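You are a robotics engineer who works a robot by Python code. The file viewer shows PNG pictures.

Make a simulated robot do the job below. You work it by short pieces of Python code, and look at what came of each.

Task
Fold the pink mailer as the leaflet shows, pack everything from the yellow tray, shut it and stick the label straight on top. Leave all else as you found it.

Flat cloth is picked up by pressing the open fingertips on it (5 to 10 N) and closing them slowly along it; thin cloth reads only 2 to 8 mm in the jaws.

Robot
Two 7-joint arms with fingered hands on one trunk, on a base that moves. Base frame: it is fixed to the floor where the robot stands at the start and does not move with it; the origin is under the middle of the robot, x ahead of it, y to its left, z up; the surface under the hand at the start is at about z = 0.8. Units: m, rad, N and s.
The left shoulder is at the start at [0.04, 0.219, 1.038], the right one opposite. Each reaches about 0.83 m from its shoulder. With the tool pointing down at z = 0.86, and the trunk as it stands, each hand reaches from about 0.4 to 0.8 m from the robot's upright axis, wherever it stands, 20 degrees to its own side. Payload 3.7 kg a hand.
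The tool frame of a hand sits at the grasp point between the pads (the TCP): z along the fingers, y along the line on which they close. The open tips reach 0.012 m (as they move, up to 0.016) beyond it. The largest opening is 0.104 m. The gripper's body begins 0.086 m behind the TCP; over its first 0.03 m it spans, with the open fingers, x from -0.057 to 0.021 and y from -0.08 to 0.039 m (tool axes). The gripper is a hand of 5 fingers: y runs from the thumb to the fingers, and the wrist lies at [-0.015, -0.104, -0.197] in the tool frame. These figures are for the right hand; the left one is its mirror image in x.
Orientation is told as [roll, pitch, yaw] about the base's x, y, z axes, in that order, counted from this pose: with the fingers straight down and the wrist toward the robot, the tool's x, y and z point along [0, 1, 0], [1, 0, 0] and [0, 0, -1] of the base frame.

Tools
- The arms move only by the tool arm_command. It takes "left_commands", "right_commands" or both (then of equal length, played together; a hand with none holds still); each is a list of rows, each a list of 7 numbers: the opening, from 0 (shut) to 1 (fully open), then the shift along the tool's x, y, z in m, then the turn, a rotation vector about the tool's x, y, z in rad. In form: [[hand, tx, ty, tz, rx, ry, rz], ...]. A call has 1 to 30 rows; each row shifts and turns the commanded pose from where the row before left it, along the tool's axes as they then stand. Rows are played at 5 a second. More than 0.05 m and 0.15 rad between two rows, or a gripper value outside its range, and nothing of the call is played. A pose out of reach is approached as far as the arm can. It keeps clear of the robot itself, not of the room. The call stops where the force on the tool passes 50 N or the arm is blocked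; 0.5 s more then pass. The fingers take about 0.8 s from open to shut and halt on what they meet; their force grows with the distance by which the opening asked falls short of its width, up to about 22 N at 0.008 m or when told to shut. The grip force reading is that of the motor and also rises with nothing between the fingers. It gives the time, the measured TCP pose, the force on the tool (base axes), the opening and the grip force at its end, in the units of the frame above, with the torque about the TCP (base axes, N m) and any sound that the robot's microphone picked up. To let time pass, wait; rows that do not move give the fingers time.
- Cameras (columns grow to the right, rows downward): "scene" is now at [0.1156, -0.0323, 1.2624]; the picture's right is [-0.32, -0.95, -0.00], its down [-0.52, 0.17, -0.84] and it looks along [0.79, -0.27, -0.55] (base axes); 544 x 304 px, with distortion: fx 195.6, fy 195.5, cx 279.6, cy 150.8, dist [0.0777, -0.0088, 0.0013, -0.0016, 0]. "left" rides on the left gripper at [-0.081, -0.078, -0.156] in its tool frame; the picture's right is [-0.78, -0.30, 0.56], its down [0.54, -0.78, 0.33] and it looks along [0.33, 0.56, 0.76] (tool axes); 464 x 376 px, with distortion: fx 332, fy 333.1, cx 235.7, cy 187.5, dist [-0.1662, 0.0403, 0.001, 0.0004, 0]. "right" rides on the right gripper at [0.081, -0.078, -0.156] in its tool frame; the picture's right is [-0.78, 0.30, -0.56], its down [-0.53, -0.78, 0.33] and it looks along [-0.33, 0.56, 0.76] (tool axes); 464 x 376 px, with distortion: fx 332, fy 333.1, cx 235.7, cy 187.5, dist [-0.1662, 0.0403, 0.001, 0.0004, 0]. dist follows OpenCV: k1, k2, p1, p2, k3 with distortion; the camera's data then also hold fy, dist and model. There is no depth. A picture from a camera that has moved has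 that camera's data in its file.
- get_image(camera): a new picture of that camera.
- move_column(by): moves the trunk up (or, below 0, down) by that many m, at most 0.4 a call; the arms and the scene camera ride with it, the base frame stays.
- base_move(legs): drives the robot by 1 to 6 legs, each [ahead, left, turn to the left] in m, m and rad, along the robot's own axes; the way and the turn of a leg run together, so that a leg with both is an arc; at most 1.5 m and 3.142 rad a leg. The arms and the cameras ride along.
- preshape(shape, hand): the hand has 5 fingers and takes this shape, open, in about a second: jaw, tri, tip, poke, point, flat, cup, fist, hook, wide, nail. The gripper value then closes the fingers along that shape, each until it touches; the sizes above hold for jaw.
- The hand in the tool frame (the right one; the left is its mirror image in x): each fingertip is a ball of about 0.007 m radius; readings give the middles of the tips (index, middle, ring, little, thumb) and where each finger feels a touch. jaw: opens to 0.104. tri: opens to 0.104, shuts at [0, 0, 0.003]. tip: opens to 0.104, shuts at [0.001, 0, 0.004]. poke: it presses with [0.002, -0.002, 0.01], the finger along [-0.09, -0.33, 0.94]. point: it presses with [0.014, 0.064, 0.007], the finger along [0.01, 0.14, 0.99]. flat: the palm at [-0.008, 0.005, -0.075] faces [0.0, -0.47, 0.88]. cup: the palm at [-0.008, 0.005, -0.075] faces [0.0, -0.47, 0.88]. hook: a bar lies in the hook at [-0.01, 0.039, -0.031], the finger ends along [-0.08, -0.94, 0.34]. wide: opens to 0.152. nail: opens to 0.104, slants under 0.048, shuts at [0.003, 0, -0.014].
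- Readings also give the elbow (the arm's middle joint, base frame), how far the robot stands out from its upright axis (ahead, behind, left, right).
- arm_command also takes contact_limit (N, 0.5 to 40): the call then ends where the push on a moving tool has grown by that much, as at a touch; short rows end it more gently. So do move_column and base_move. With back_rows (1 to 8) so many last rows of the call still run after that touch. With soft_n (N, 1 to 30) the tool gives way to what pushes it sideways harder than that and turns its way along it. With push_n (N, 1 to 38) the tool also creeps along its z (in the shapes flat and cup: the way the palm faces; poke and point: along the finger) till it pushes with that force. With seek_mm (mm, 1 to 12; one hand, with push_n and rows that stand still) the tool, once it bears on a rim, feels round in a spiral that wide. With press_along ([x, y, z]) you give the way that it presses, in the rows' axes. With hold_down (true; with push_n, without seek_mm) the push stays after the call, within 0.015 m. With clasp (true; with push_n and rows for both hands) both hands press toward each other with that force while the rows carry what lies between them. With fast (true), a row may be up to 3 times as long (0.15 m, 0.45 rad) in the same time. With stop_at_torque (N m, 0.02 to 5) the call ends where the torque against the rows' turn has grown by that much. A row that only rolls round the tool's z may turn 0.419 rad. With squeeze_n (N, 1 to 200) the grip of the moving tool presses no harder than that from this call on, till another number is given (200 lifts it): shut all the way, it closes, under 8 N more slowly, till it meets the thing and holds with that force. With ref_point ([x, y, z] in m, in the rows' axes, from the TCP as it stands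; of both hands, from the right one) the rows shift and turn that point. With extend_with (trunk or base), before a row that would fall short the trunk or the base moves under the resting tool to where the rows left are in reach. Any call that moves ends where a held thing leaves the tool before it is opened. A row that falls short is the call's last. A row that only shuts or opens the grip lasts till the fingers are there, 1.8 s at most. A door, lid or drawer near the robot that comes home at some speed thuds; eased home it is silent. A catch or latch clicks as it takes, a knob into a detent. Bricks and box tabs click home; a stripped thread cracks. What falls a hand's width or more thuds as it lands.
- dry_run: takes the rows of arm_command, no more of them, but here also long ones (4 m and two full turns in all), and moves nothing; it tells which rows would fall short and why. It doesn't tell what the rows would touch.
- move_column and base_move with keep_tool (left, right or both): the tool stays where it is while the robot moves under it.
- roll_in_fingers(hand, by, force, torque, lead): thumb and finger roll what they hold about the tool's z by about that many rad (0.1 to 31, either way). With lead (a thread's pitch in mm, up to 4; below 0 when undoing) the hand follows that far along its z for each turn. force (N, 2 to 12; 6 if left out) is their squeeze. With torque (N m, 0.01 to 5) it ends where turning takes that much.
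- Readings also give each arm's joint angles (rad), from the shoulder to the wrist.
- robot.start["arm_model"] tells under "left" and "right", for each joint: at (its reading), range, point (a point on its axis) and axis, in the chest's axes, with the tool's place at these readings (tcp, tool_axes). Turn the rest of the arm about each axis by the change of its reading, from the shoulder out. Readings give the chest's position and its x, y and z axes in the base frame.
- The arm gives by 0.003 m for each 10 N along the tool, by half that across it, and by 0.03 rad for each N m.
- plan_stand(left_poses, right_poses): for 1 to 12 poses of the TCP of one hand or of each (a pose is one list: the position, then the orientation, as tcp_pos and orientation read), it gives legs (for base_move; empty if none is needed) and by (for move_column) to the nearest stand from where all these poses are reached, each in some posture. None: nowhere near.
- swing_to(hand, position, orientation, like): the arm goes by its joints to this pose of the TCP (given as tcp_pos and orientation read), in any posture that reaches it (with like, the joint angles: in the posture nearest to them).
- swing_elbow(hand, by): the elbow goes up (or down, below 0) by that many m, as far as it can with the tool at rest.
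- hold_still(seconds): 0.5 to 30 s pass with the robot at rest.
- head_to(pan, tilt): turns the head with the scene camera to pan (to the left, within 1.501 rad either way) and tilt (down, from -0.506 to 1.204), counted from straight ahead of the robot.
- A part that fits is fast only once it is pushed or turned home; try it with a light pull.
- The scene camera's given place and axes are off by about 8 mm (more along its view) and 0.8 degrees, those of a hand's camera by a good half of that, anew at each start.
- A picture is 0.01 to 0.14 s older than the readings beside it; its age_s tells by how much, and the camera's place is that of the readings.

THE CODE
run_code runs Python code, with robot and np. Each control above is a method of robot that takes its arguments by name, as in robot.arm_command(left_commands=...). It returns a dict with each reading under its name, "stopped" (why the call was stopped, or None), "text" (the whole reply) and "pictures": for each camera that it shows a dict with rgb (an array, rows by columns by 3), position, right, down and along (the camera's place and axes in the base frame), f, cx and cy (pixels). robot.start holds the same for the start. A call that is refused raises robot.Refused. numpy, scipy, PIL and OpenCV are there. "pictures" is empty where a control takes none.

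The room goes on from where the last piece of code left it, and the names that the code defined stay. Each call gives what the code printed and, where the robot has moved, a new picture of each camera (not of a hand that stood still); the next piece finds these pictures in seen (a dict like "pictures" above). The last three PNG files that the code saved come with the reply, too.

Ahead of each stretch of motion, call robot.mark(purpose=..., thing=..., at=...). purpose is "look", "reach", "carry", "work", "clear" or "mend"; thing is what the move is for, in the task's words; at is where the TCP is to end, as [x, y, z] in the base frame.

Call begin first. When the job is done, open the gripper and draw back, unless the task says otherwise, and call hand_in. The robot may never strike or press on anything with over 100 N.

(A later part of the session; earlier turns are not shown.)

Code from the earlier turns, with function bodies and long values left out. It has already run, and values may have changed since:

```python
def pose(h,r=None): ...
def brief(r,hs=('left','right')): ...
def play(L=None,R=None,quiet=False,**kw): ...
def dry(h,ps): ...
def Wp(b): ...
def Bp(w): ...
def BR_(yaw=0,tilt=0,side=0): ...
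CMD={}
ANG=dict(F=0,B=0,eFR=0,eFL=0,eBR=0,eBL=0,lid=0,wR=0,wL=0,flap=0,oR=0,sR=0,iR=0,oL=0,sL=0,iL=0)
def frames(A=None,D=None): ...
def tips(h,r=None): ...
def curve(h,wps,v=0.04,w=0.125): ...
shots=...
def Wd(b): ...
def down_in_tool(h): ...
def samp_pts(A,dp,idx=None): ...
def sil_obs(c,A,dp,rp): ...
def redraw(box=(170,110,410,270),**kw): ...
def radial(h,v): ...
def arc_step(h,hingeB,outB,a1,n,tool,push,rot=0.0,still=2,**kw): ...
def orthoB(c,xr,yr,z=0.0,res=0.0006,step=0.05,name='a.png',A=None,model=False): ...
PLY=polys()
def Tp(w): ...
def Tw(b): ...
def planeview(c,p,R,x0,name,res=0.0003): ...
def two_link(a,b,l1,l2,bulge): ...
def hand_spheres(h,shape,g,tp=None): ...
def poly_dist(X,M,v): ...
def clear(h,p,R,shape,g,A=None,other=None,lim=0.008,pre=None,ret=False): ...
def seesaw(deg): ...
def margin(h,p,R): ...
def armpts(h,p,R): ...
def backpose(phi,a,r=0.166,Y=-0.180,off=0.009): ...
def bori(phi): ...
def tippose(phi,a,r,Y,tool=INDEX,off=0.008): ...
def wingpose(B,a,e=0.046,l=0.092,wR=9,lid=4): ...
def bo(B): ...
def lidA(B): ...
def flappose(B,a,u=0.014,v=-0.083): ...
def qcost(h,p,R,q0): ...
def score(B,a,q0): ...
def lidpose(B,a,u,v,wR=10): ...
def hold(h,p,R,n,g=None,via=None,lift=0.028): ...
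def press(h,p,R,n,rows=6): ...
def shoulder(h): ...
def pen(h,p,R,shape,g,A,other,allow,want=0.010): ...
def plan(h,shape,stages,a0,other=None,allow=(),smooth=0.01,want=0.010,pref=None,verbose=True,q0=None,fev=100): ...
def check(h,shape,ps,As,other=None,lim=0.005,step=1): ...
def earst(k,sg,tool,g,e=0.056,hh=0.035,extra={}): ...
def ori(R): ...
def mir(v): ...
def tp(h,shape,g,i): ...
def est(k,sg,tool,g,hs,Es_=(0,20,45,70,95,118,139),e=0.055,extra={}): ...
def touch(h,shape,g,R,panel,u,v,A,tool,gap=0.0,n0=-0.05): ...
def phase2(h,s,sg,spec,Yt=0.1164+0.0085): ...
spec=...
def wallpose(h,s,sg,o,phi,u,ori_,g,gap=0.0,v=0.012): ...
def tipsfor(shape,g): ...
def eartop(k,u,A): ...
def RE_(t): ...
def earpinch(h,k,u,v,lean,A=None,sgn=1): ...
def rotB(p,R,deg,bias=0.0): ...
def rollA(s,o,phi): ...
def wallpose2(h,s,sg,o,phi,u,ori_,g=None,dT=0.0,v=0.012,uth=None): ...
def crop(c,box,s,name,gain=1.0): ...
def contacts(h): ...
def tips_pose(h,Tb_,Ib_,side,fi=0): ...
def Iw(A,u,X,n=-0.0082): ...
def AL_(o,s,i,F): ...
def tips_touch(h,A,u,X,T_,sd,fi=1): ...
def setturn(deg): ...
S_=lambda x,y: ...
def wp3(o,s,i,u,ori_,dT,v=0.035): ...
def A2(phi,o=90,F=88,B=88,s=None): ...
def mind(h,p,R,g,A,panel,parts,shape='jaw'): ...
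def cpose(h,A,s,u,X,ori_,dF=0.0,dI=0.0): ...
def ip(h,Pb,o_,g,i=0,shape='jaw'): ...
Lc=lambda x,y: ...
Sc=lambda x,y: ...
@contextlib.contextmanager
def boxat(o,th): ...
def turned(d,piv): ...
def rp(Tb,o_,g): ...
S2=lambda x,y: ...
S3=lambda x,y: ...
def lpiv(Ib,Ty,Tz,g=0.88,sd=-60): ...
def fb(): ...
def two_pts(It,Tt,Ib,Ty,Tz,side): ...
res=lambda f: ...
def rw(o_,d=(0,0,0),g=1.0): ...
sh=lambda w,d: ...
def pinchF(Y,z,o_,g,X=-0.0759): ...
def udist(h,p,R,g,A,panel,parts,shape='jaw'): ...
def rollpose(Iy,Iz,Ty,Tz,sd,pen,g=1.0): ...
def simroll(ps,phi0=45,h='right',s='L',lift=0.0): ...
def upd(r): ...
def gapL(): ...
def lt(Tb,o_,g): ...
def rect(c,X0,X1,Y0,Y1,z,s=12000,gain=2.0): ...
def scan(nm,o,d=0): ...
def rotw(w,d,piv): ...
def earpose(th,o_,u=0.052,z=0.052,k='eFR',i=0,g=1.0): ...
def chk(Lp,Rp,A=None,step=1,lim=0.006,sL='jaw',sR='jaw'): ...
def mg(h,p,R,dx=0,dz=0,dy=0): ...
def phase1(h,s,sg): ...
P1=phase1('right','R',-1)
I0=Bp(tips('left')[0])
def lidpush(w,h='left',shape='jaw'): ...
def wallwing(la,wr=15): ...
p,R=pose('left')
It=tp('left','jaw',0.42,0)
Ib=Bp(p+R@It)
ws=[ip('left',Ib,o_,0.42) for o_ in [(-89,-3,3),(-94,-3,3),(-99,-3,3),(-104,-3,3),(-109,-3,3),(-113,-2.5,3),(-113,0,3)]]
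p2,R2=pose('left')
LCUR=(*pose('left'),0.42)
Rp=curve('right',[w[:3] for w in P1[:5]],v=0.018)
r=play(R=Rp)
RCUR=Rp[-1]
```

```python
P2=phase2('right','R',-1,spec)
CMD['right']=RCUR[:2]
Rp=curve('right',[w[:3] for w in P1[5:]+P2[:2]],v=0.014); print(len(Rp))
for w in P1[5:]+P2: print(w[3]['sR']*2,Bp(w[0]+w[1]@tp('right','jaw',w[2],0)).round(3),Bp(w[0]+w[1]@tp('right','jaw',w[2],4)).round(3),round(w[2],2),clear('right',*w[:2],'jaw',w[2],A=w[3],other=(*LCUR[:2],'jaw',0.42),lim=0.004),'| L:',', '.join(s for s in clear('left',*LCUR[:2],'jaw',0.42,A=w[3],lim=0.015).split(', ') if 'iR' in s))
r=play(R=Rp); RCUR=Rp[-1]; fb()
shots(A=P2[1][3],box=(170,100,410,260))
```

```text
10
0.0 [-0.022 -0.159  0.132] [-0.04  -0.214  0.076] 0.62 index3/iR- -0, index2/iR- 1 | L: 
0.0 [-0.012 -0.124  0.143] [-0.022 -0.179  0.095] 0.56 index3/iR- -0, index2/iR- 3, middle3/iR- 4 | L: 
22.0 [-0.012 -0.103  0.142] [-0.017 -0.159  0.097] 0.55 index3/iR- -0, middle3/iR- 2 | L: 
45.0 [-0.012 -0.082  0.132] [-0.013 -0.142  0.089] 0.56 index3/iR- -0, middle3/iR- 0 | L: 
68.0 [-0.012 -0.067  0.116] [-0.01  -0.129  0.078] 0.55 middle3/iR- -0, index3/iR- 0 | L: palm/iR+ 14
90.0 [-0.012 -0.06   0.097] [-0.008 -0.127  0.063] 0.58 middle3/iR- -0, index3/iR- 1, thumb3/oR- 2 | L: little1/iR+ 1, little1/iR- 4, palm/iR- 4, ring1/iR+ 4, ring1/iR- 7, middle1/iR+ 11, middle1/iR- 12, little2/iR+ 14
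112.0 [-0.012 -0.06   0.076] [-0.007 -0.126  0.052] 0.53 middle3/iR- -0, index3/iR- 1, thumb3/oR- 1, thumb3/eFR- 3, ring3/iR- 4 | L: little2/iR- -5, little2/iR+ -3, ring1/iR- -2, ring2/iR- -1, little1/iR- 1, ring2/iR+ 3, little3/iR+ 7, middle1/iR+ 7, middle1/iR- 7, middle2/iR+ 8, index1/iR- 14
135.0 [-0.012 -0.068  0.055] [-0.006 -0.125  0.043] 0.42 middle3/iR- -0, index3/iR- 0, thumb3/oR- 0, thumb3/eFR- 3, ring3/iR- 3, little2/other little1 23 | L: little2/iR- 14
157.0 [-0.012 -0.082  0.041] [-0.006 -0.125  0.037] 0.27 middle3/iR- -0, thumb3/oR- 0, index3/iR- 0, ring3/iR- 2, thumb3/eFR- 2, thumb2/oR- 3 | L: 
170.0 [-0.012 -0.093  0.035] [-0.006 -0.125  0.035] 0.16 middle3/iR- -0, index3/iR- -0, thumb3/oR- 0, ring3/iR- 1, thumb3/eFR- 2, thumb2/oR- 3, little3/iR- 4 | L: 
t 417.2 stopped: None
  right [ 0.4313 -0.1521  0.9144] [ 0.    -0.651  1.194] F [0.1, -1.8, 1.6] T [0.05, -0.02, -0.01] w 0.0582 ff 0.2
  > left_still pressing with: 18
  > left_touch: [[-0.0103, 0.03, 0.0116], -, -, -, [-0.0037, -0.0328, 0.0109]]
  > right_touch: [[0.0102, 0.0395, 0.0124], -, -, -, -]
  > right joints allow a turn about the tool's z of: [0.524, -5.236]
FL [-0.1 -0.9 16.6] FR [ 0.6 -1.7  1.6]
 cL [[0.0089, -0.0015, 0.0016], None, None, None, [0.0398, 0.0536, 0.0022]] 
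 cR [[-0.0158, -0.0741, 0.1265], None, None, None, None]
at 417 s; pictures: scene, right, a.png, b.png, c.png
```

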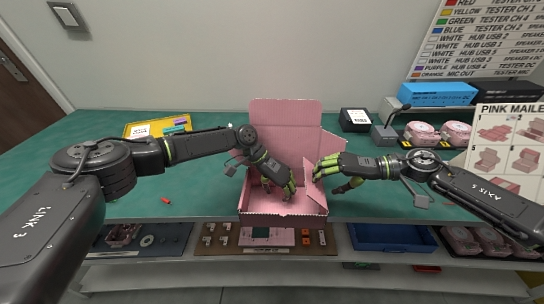

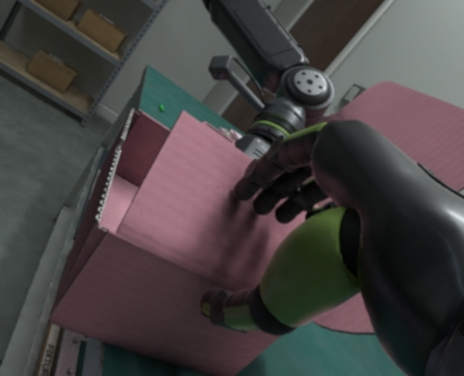

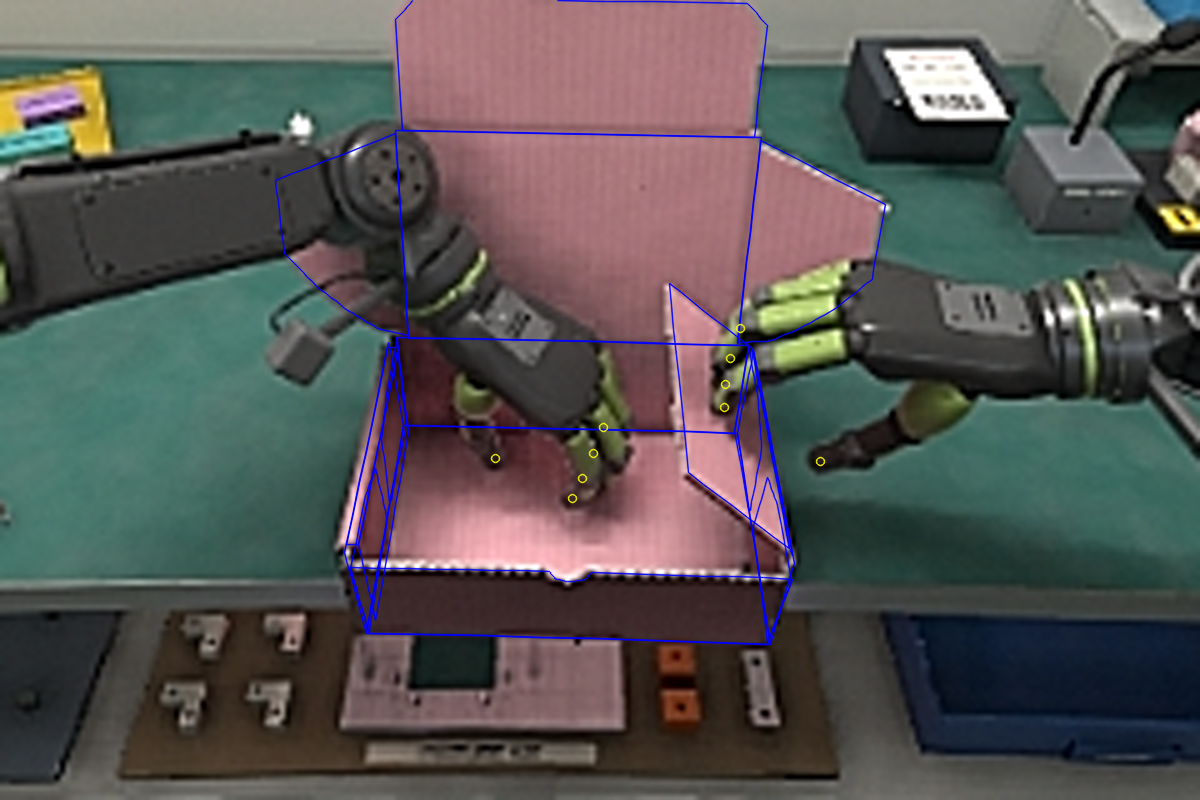

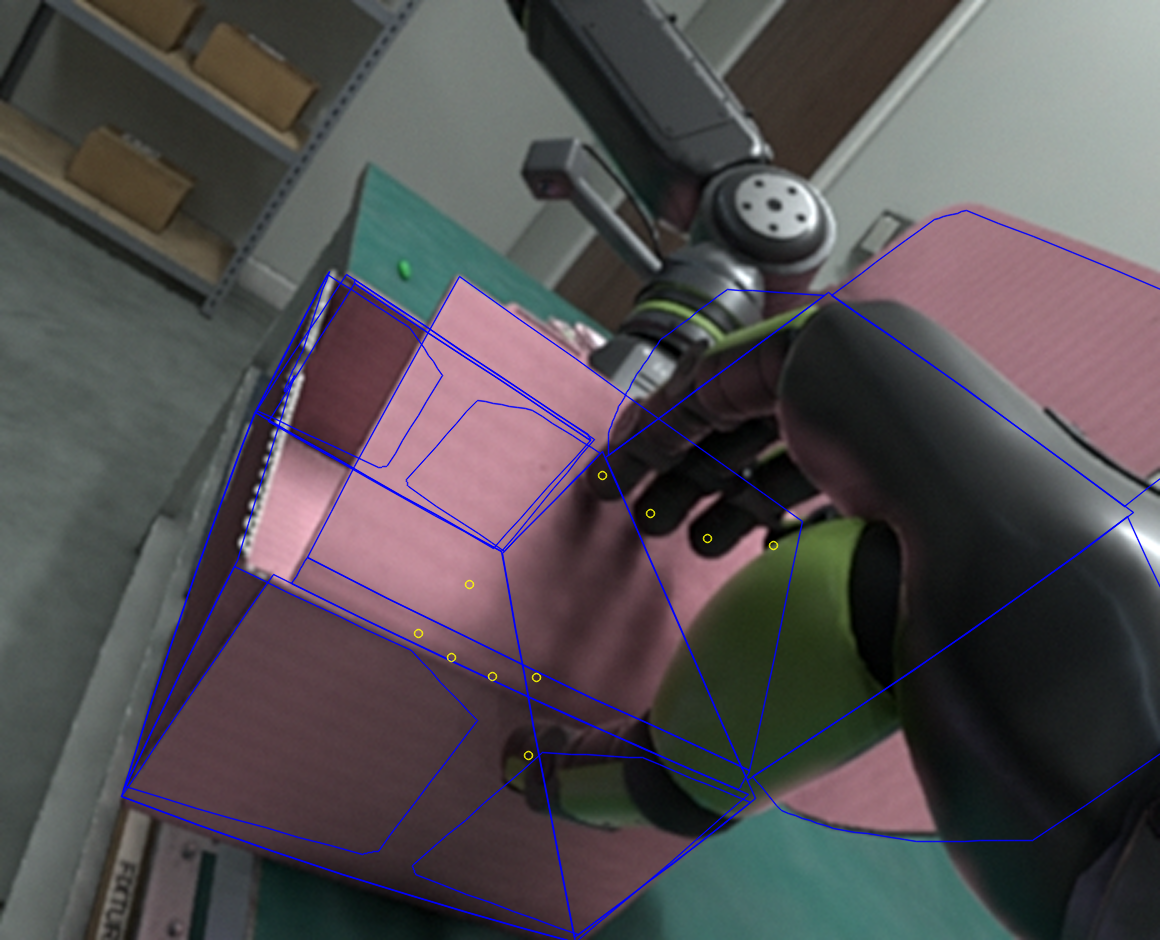

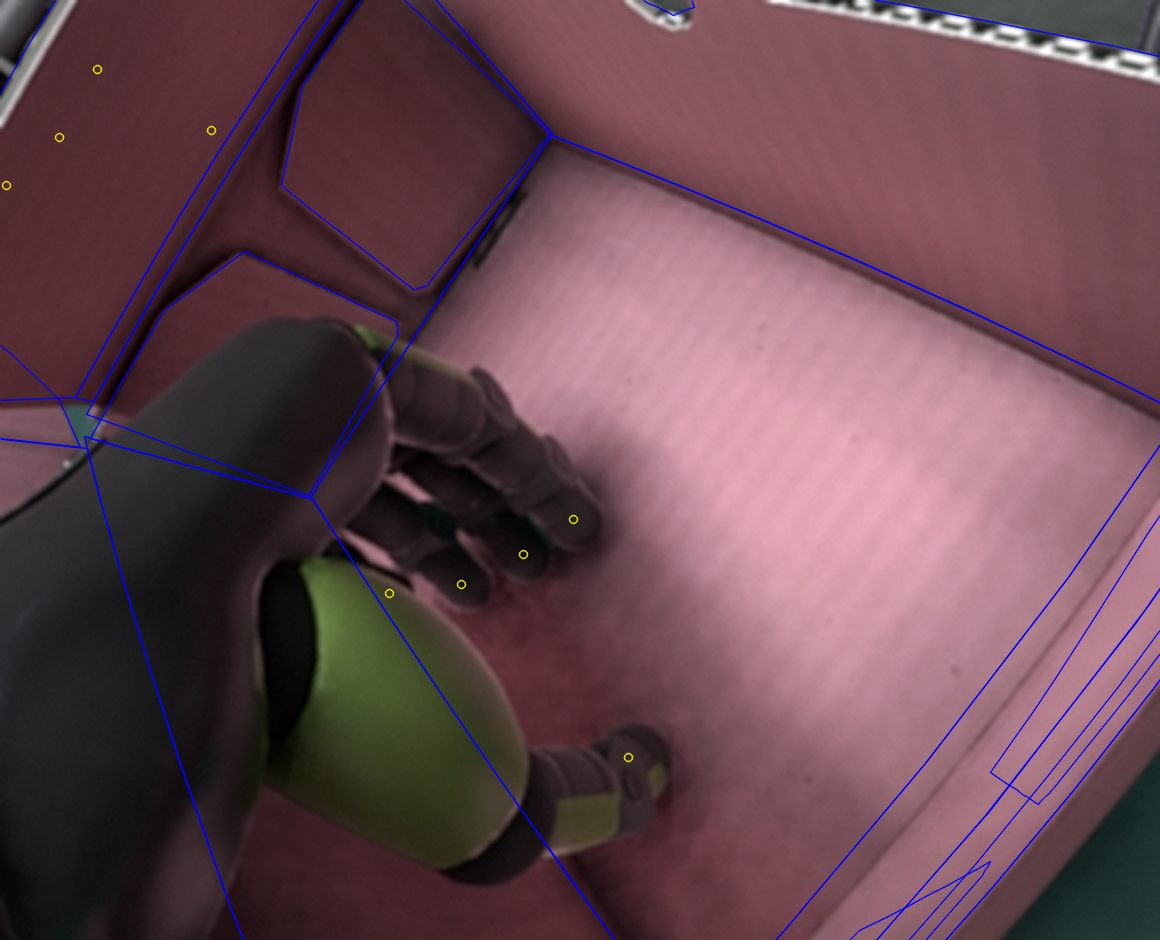

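```python
CMD['left']=None
p,R=pose('left'); Ib=Bp(p+R@It)
ws=[ip('left',Ib,o_,0.42) for o_ in [(-111,-3,3),(-104,-3,3),(-97,-3,3),(-90,-3,3),(-83,-3,3),(-76,-3,3),(-70,-2.5,3),(-69,0,3)]]
for w in P2[3:]: print(w[3]['sR']*2,', '.join(s for s in clear('left',*ws[-1][:2],'jaw',0.42,A={**w[3],'sR':min(90,w[3]['sR']*2),'iR':max(0,w[3]['sR']*2-90)},lim=0.02,other=(w[0],w[1],'jaw',w[2])).split(', ') if 'iR' in s or 'other' in s))
print(clear('left',*ws[-1][:2],'jaw',0.42,A={'lid':5}))
dry('left',ws)
robot.mark(purpose='work',thing='pink mailer base hold',at=ws[-1][0].tolist())
r=play(L=ws,push_n=10,press_along=down_in_tool('left'),hold_down=True,quiet=True)
p2,R2=pose('left'); r=play(L=[(p2,R2,0.42)]*4,push_n=18,press_along=down_in_tool('left'),hold_down=True,quiet=True); LCUR=(*pose('left'),0.42); fb(); print(Bp(tips('left')).round(4),ori(pose('left')[1]))
ANG['lid']=0
shots(A={**P2[1][3],'sR':45,'iR':0},box=(170,100,410,260))
```

```text
90.0 index1/iR+ 11, index1/iR- 12, middle1/iR+ 15, palm/iR- 16, middle1/iR- 18
112.0 index1/iR- 9, index2/iR- 10, index2/iR+ 12, middle1/iR- 14, middle2/iR- 15, ring1/iR- 20
135.0 
157.0 
170.0 
middle3/base+ 1, index3/base+ 1, thumb3/base+ 2, middle3/table 3, index3/table 3, thumb3/table 4, ring3/base+ 6, little2/B+ 8
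left every row is in reach
left fingertips at the last pose, as now bent (base frame): [[0.482, -0.047, 0.8], [0.499, -0.045, 0.801], [0.516, -0.043, 0.806], [0.529, -0.043, 0.819], [0.481, 0.013, 0.803]]
FL [-1.7  2.4 19.6] FR [ 0.9 -0.2  2. ]
 cL [[0.0104, -0.0031, 0.0022], None, None, None, [-0.0075, 0.0574, 0.0024]] 
 cR [[-0.0158, -0.0756, 0.1262], None, None, None, None]
[[ 0.0123  0.0001  0.0094]
 [ 0.028   0.0046  0.0104]
 [ 0.0442  0.0106  0.0159]
 [ 0.0569  0.0137  0.029 ]
 [-0.0027  0.0549  0.011 ]] [-68.8755   0.1719   3.495 ]
at 421 s; pictures: scene, left, a.png, b.png, c.png
```

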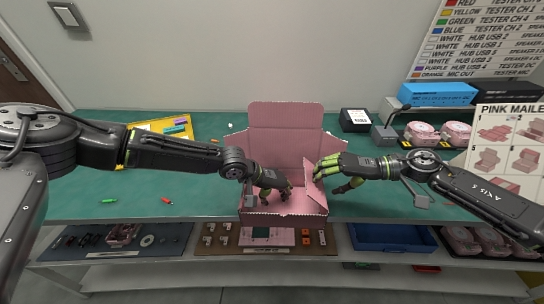

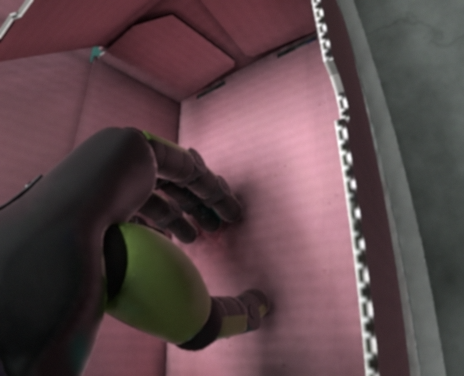

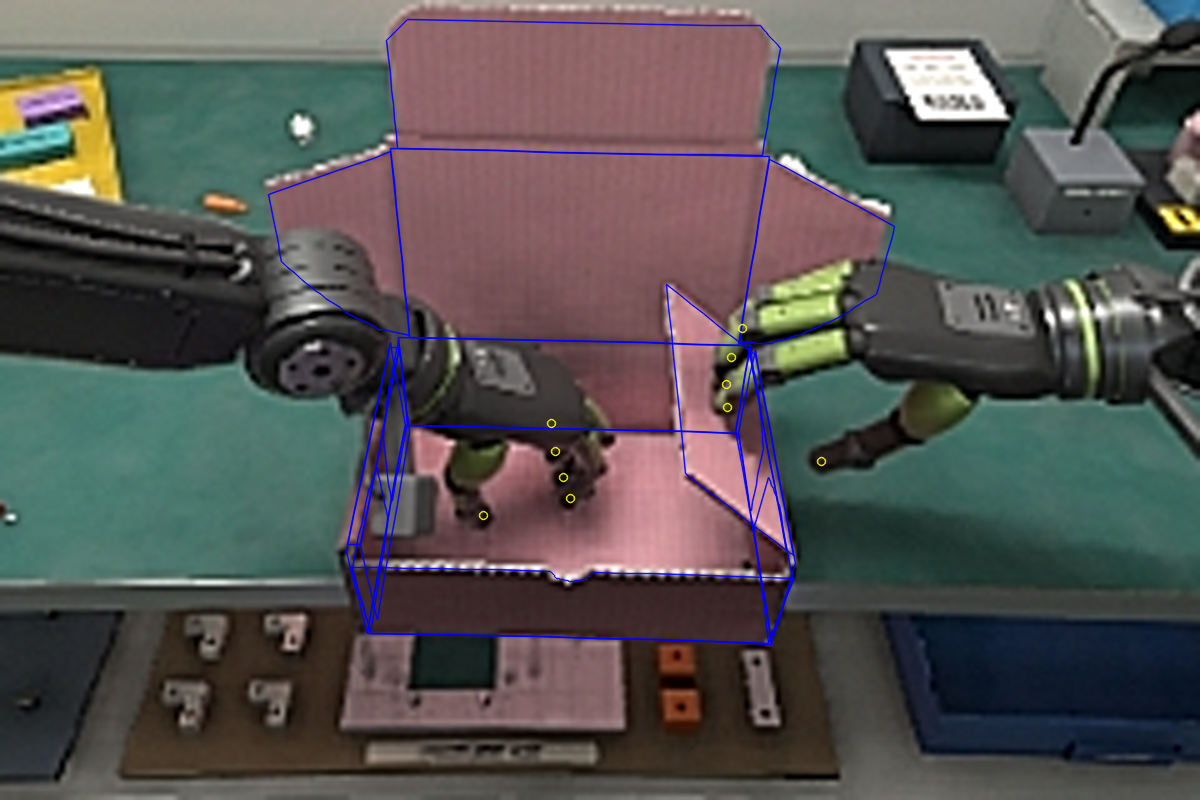

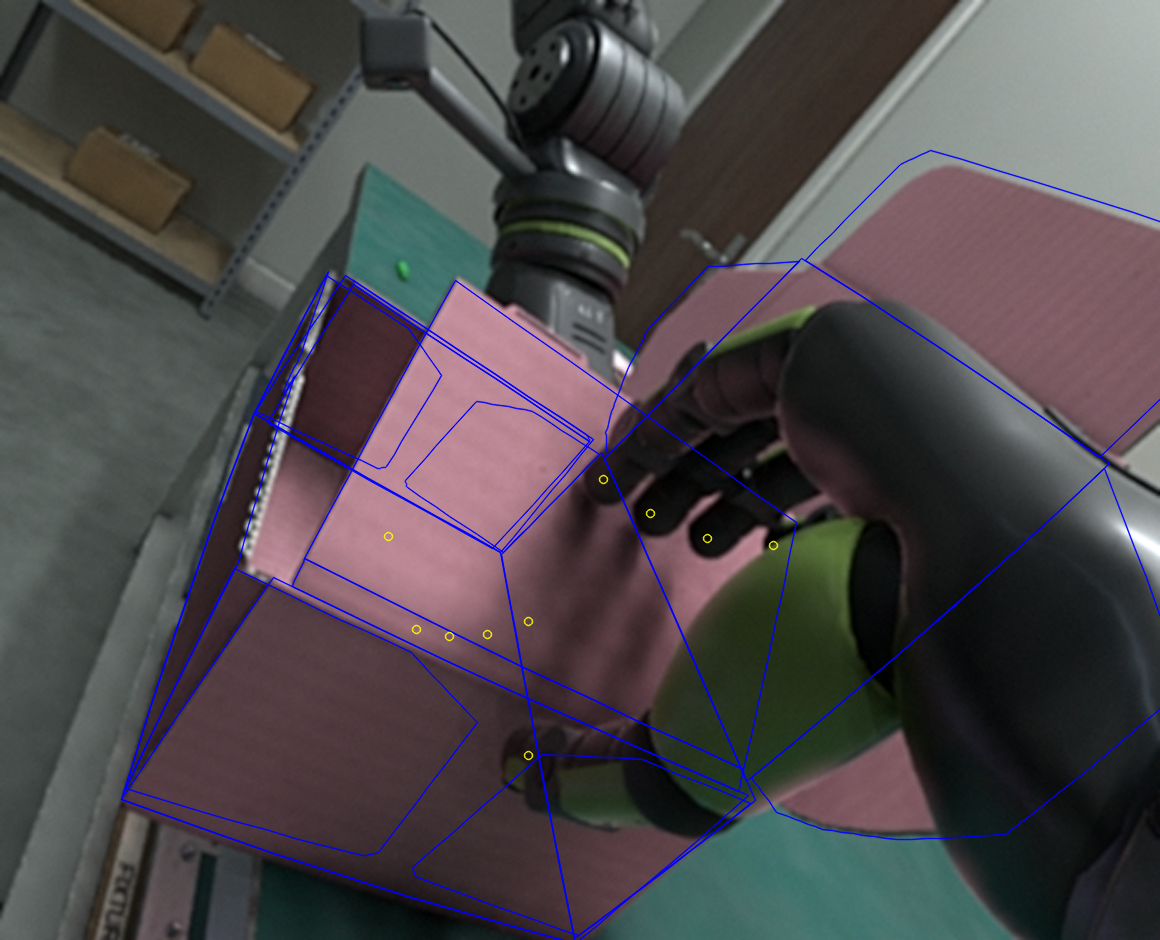

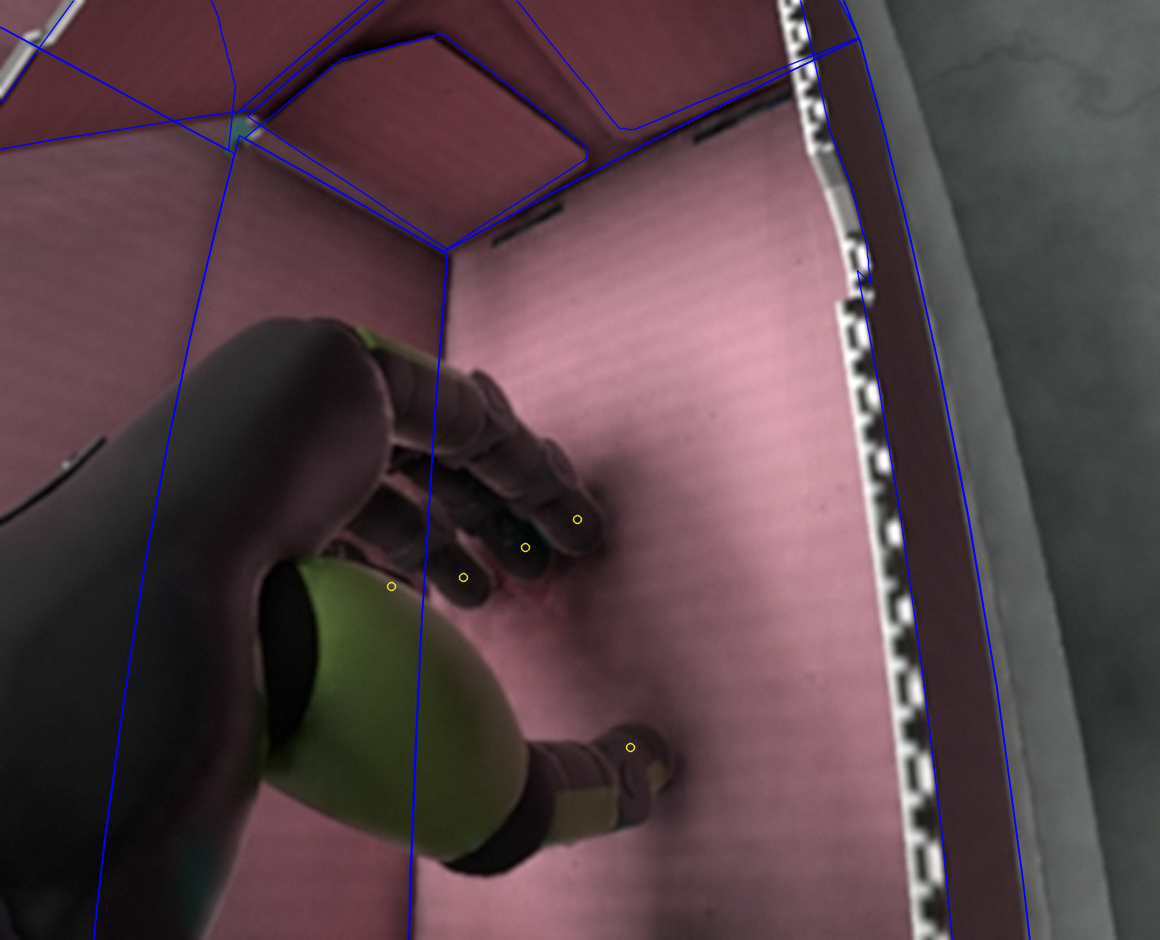

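```python
ANG.update(lid=-7,oR=90,eFR=90,eBR=90)
def rollR(phi,u,o_,dY=0.002,s=None,X=-0.005,o=90):
    s=min(phi,90) if s is None else s; A={'oR':o,'sR':s,'iR':phi-s}; R=BR_(*o_); g=0.55
    for it in range(5):
        p,n,w=touch('right','jaw',g,R,'iR',u,X,A,tp('right','jaw',g,0),n0=-0.02)
        Y=-Bp(p+R@tp('right','jaw',g,4))[1]; g=float(np.clip(g+(0.1164+0.0087+dY-Y)/0.104/abs(Wd([0,1,0])@R[:,1]),0,1))
    return (p,R,g,A)
RR=[rollR(66,0.053,(86,33,3),0.006),rollR(88,0.054,(88,28,3),0.004),rollR(110,0.055,(89,22,3),0.003),rollR(132,0.056,(90,14,3),0.002),rollR(152,0.057,(90,7,3),0.001),rollR(168,0.057,(90,2,3),0.0)]
for w in RR: print(w[3],Bp(w[0]+w[1]@tp('right','jaw',w[2],0)).round(3),Bp(w[0]+w[1]@tp('right','jaw',w[2],4)).round(3),round(w[2],2),clear('right',*w[:2],'jaw',w[2],A=w[3],other=(*LCUR[:2],'jaw',0.42),lim=0.004))
CMD['right']=RCUR[:2]
Rp=curve('right',[w[:3] for w in RR[:3]],v=0.009); print(len(Rp))
robot.mark(purpose='work',thing='right inner wall of the pink mailer',at=RR[-1][0].tolist())
r=play(R=Rp); RCUR=Rp[-1]; fb(); print(Bp(tips('right')).round(4))
shots(A=RR[2][3],box=(170,100,410,260))
```

```text
{'oR': 90, 'sR': 66, 'iR': 0} [-0.005 -0.066  0.116] [-0.004 -0.131  0.075] 0.6 middle3/iR- -0, index3/iR- 1
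{'oR': 90, 'sR': 88, 'iR': 0} [-0.005 -0.056  0.095] [-0.001 -0.129  0.057] 0.64 middle3/iR- -0, index3/iR- 1, ring3/iR- 3
{'oR': 90, 'sR': 90, 'iR': 20} [-0.005 -0.055  0.074] [-0.    -0.128  0.045] 0.61 middle3/iR- -0, index3/iR- 1, ring3/iR- 3, thumb3/oR- 3
{'oR': 90, 'sR': 90, 'iR': 42} [-0.005 -0.062  0.053] [ 0.001 -0.127  0.037] 0.49 middle3/iR- -0, index3/iR- 1, thumb3/oR- 2, ring3/iR- 3
{'oR': 90, 'sR': 90, 'iR': 62} [-0.005 -0.076  0.037] [ 0.001 -0.126  0.032] 0.34 middle3/iR- -0, index3/iR- 0, thumb3/oR- 1, ring3/iR- 2
{'oR': 90, 'sR': 90, 'iR': 78} [-0.005 -0.09   0.03 ] [ 0.001 -0.125  0.029] 0.19 middle3/iR- -0, index3/iR- 0, thumb3/oR- 0, ring3/iR- 1, thumb2/oR- 3
7
t 422.4 stopped: None
  right [ 0.4461 -0.1348  0.8654] [ 0.052 -0.39   1.296] F [0.0, 0.5, 2.5] T [0.07, -0.04, 0.04] w 0.0629 ff 0.2
  > left_still pressing with: 18
  > left_touch: [[-0.0104, 0.0301, 0.0122], -, -, -, [-0.0042, -0.0331, 0.0118]]
  > right_touch: [[0.0052, 0.0351, 0.0089], [-0.0142, 0.039, 0.0109], -, -, -]
  > right joints allow a turn about the tool's z of: [0.524, -5.236]
FL [-3.3  2.3 18.6] FR [-0.1  0.5  2.5]
 cL [[0.0093, -0.0036, 0.0016], None, None, None, [-0.0078, 0.0575, 0.0019]] 
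 cR [[-0.0054, -0.0576, 0.0689], [0.0139, -0.0532, 0.0676], None, None, None]
[[-0.0068 -0.0567  0.0749]
 [ 0.0115 -0.0553  0.0747]
 [ 0.0273 -0.0581  0.0765]
 [ 0.041  -0.065   0.0835]
 [-0.0016 -0.1272  0.0457]]
at 423 s; pictures: scene, right, a.png, b.png, c.png
```

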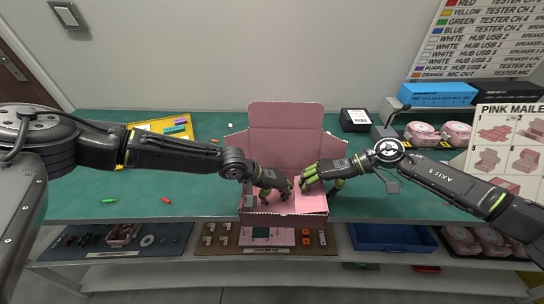

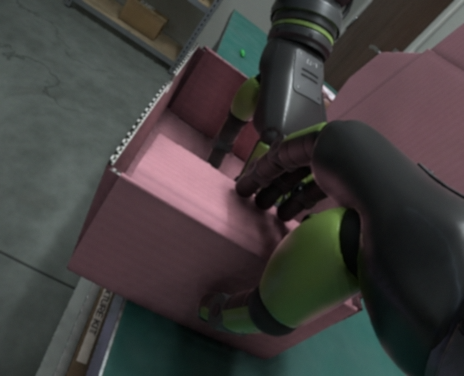

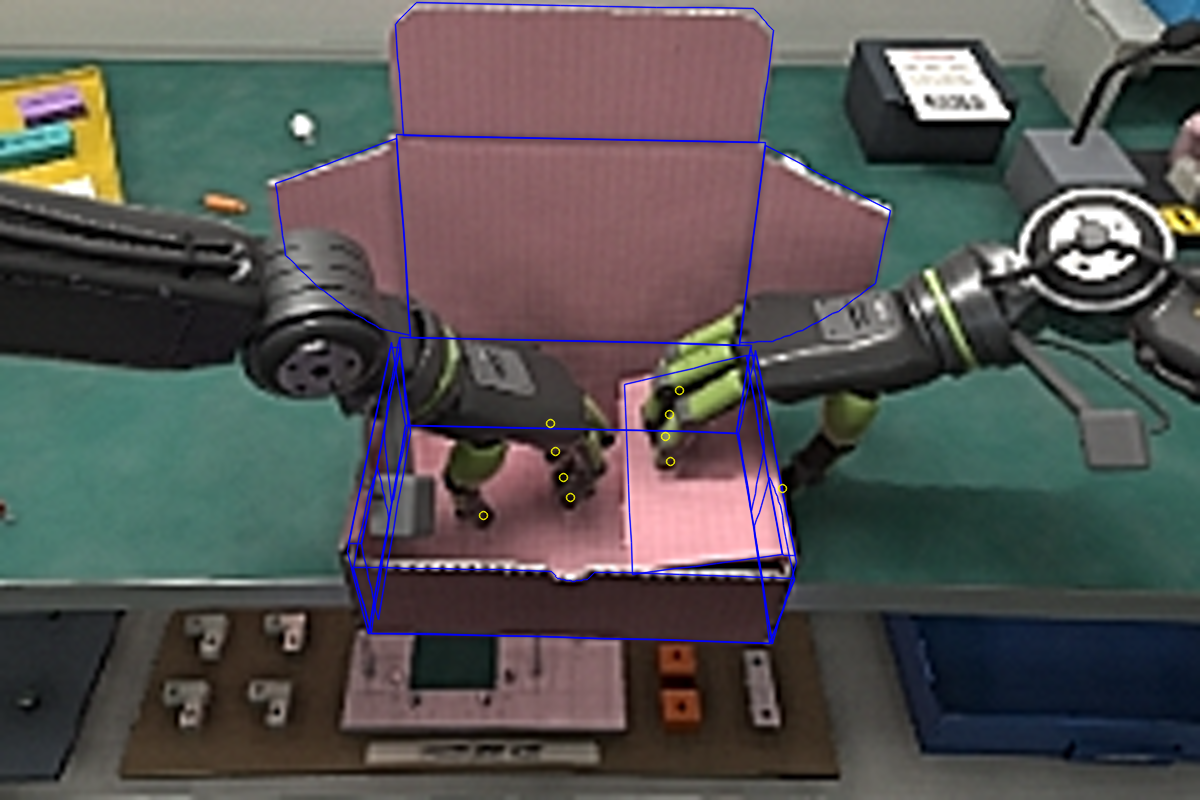

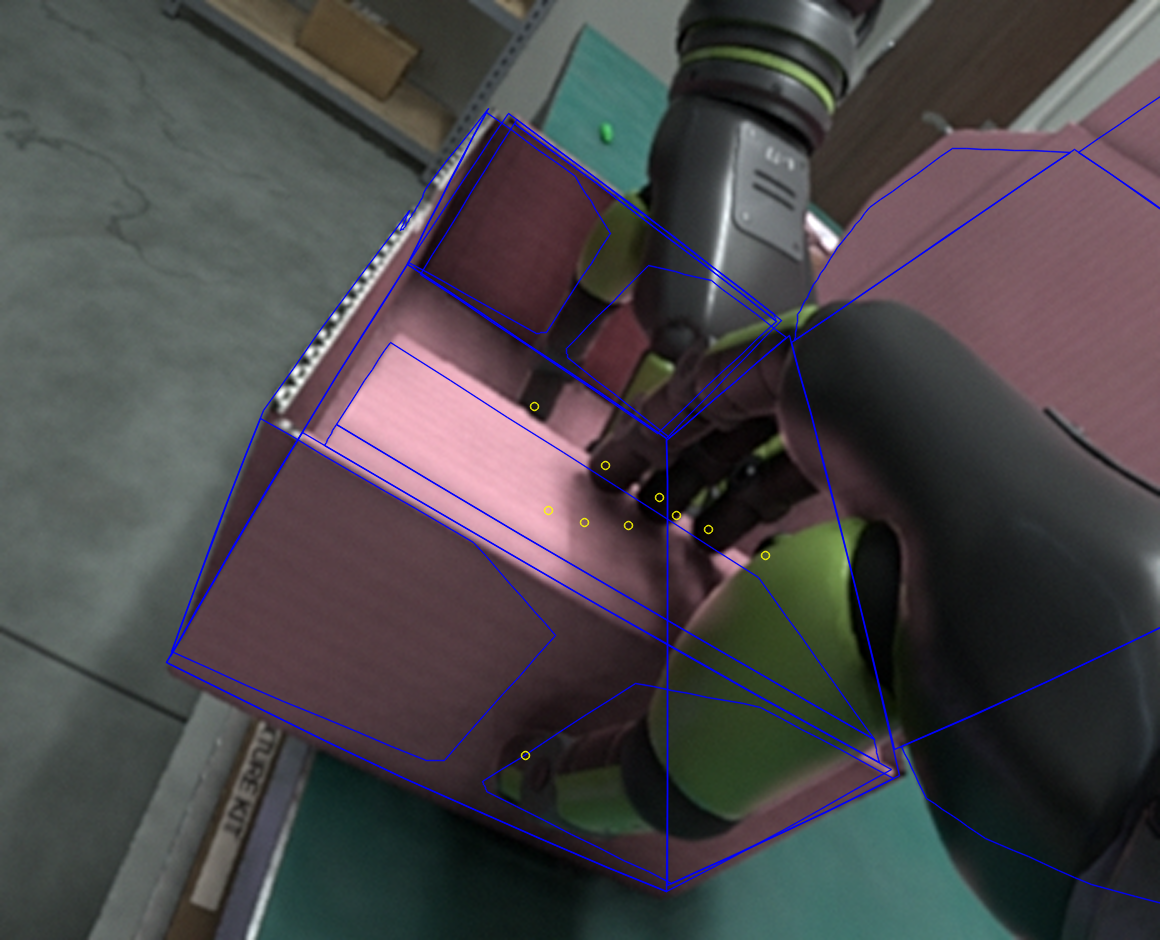

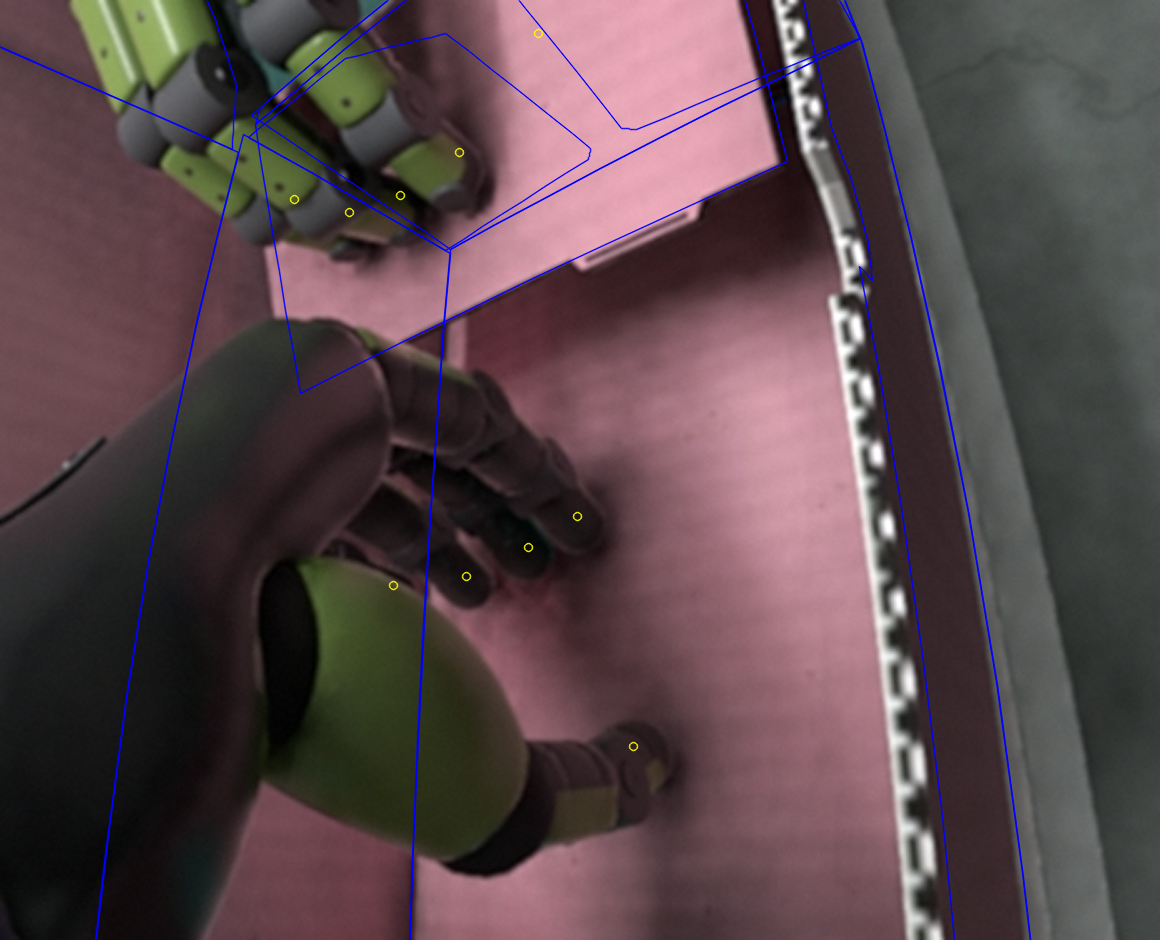

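```python
CMD['right']=RCUR[:2]
Rp=curve('right',[w[:3] for w in RR[3:5]],v=0.006); print(len(Rp),[round(w[2],2) for w in Rp])
r=play(R=Rp); RCUR=Rp[-1]; fb(); print(Bp(tips('right')).round(4))
shots(A=RR[4][3],box=(170,100,410,260),cams=('scene','right','left'))
```

```text
5 [np.float64(0.57), np.float64(0.53), np.float64(0.48), np.float64(0.41), np.float64(0.34)]
t 424.8 stopped: None
  right [ 0.4444 -0.1434  0.8384] [ 0.049 -0.121  1.313] F [-0.5, -3.3, 0.7] T [-0.03, 0.01, 0.02] w 0.0331 ff 4.5
  > left_still pressing with: 18
  > left_touch: [[-0.0104, 0.0293, 0.0119], -, -, -, [-0.0037, -0.0342, 0.0126]]
  > right_touch: [[0.0059, 0.0176, 0.0052], [-0.0111, 0.0168, 0.0052], -, -, [-0.0002, -0.0151, 0.0025]]
  > right joints allow a turn about the tool's z of: [0.524, -5.411]
FL [-1.8  0.8 18.6] FR [ 0.4 -3.3  0.7]
 cL [[0.0089, -0.0034, 0.0018], None, None, None, [-0.0075, 0.0583, 0.0009]] 
 cR [[-0.006, -0.0841, 0.0337], [0.011, -0.0848, 0.0328], None, None, [0.0002, -0.1169, 0.0322]]
[[-0.0066 -0.0795  0.0349]
 [ 0.0113 -0.0787  0.0361]
 [ 0.0266 -0.0737  0.0393]
 [ 0.0447 -0.0819  0.0494]
 [ 0.0001 -0.1227  0.0324]]
at 425 s; pictures: scene, right, a.png, b.png, c.png
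```

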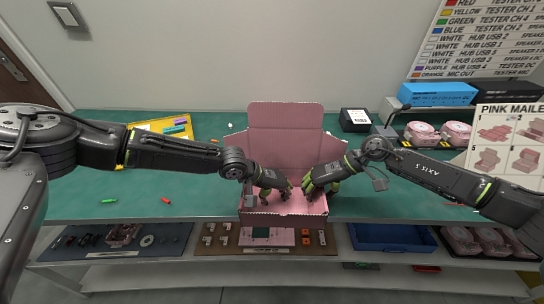

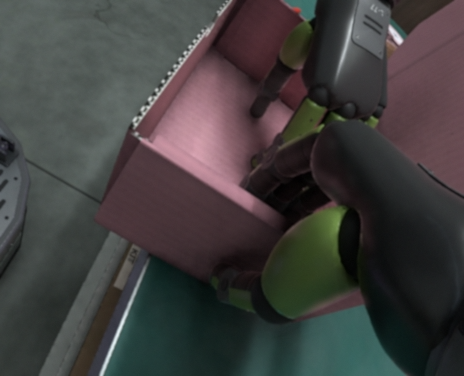

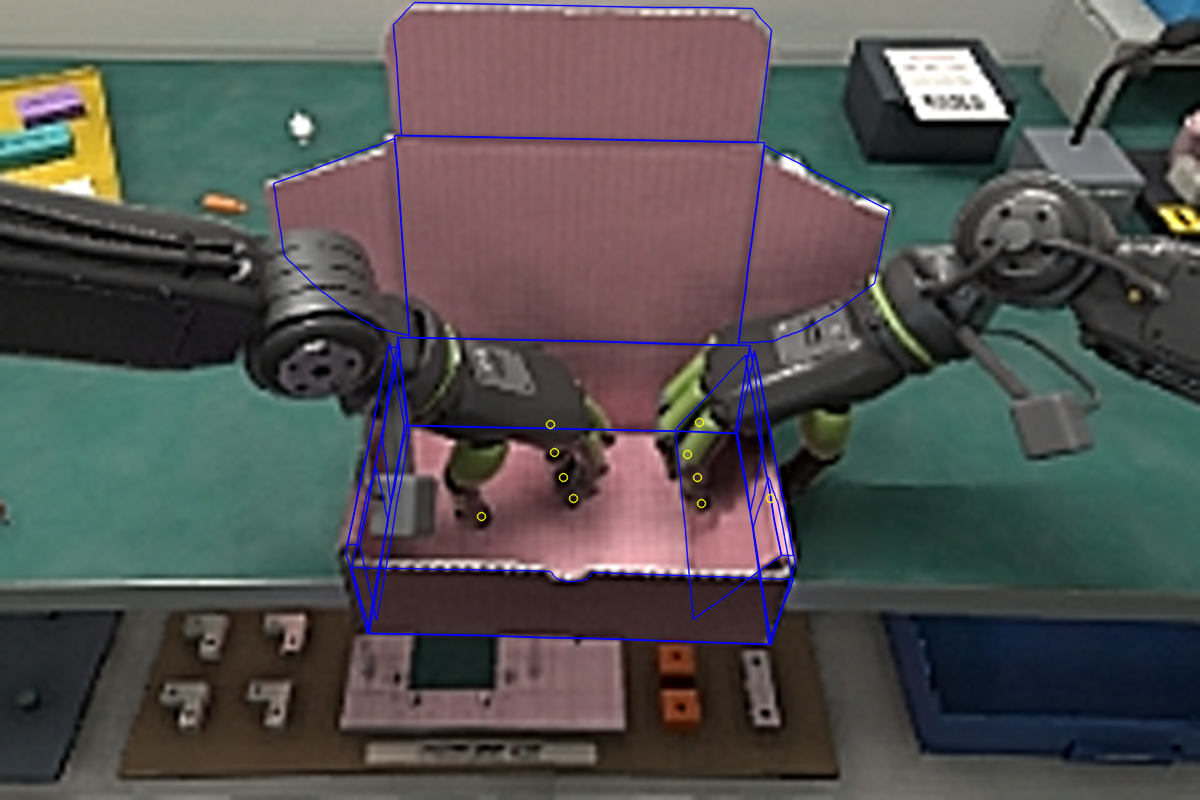

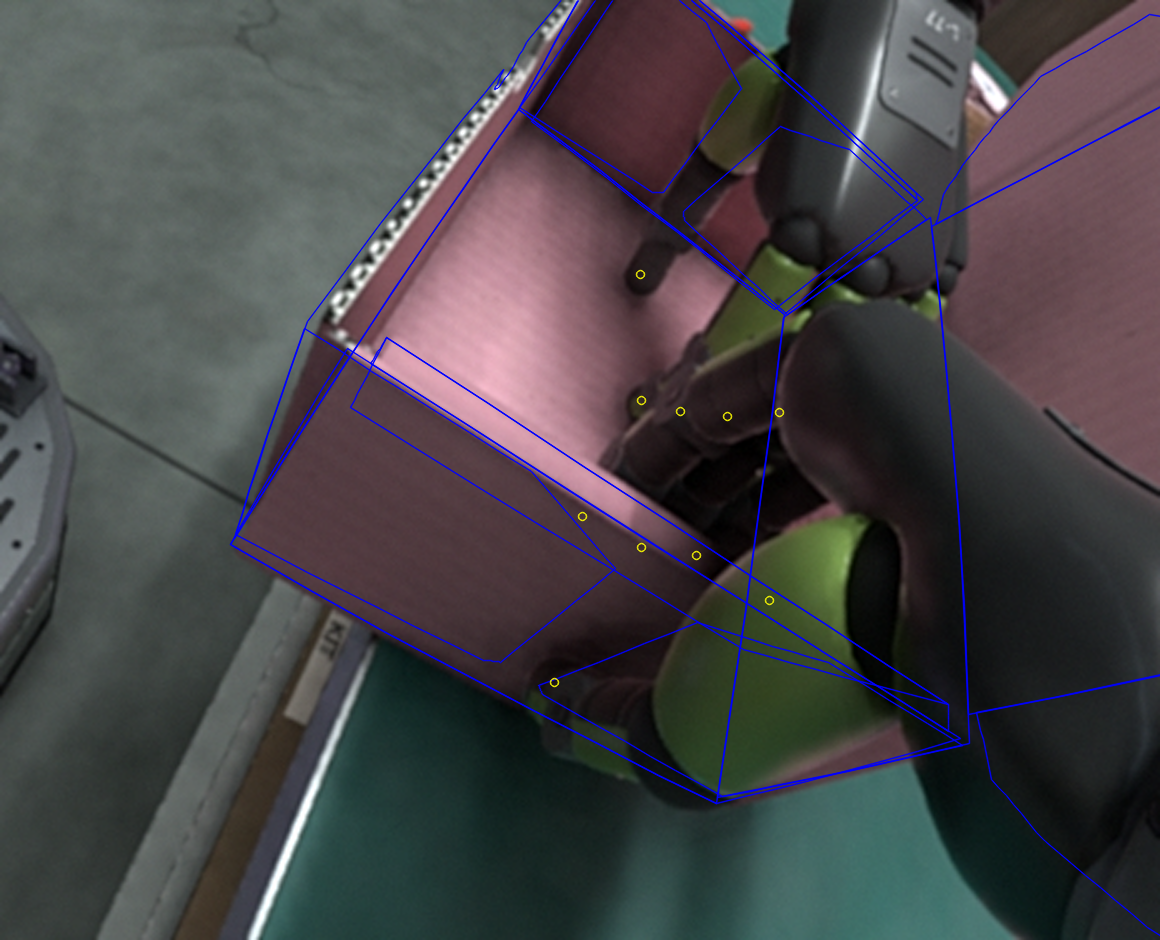

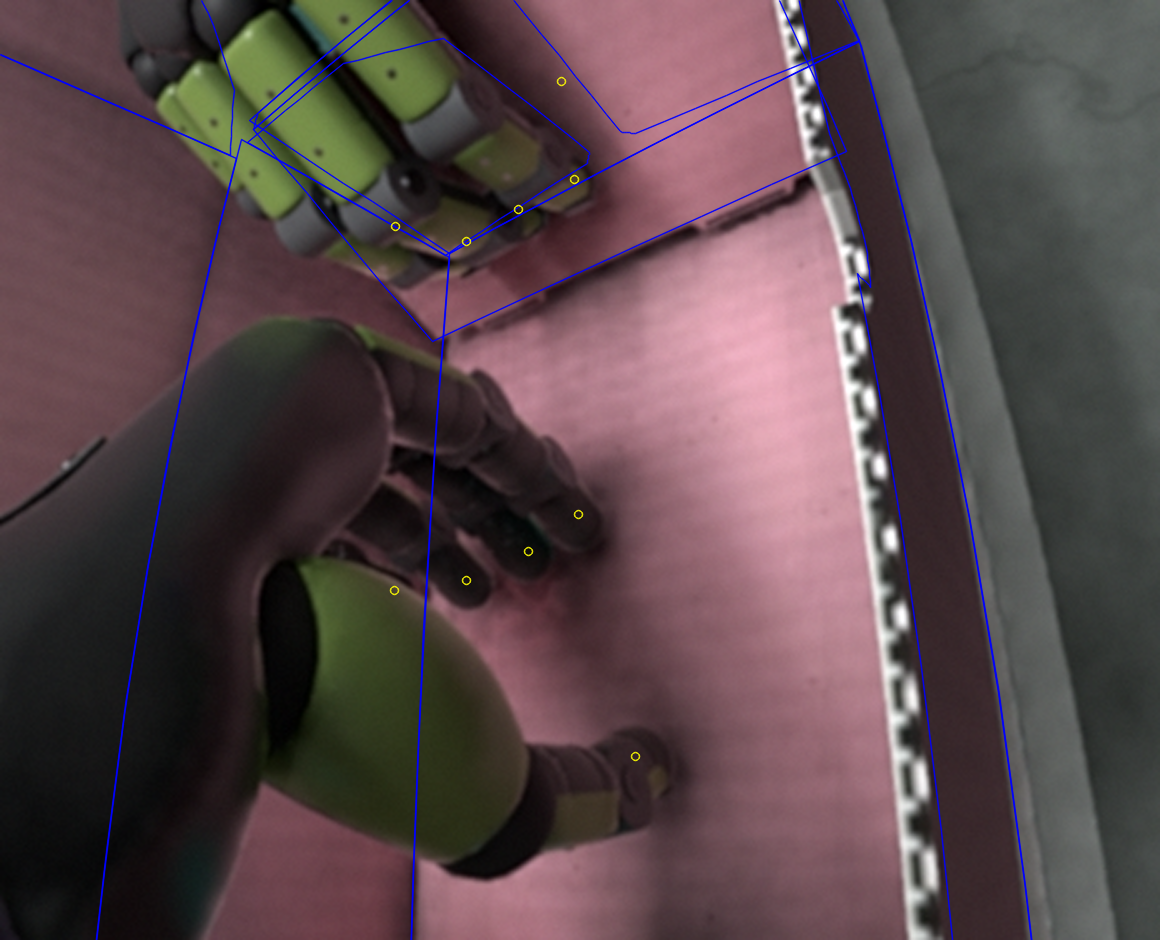

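```python
CMD['right']=RCUR[:2]
def pinR(g,gg,z=0.029,tilt=0): return (Wp([0.0005,-0.1237+0.008+0.052*gg,z+0.003]),BR_(90,tilt,3),g)
print(Bp(RCUR[0]))
Rp=[pinR(0.28,0.28,0.031,5),pinR(0.22,0.22,0.030,3),pinR(0.16,0.17,0.029,2),pinR(0.10,0.12,0.029,1),pinR(0.03,0.09,0.029,0),pinR(0.0,0.08,0.029,0)]
r=play(R=Rp+[Rp[-1]]*3); RCUR=Rp[-1]; fb(); print(Bp(tips('right')).round(4))
ANG.update(sR=80,iR=100)
shots(box=(170,100,410,260),cams=('scene','right','left'))
```

```text
[ 0.0012 -0.1009  0.0376]
t 427.3 stopped: None
  right [ 0.4414 -0.1545  0.8347] [ 0.048 -0.001  1.313] F [-0.8, -5.4, 3.4] T [-0.02, 0.01, 0.07] w 0.0139 ff 22.2
  > left_mean force: [-1.05, 2.52, 18.8]
  > left_still pressing with: 18
  > left_touch: [[-0.0103, 0.0303, 0.0122], -, -, -, [-0.003, -0.0342, 0.0124]]
  > right_mean force: [0.14, -3.75, 3.82]
  > right_touch: [[0.0048, 0.0061, 0.0024], [-0.0111, 0.0058, 0.0016], -, [-0.0421, 0.0065, -0.0118], [-0.0002, -0.0031, 0.0003]]
  > right joints allow a turn about the tool's z of: [0.349, -5.585]
FL [-1.3  2.3 18.7] FR [ 0.6 -5.4  3.4]
 cL [[0.0093, -0.0042, 0.0014], None, None, None, [-0.0071, 0.0586, 0.0012]] 
 cR [[-0.0048, -0.1076, 0.0306], [0.0111, -0.1079, 0.0307], None, [0.0427, -0.1073, 0.0425], [0.0002, -0.1168, 0.0325]]
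[[-0.0054 -0.1023  0.0301]
 [ 0.0107 -0.1027  0.0299]
 [ 0.0273 -0.0985  0.0324]
 [ 0.0429 -0.1022  0.0428]
 [-0.0007 -0.122   0.0319]]
at 427 s; pictures: scene, right, a.png, b.png, c.png
```

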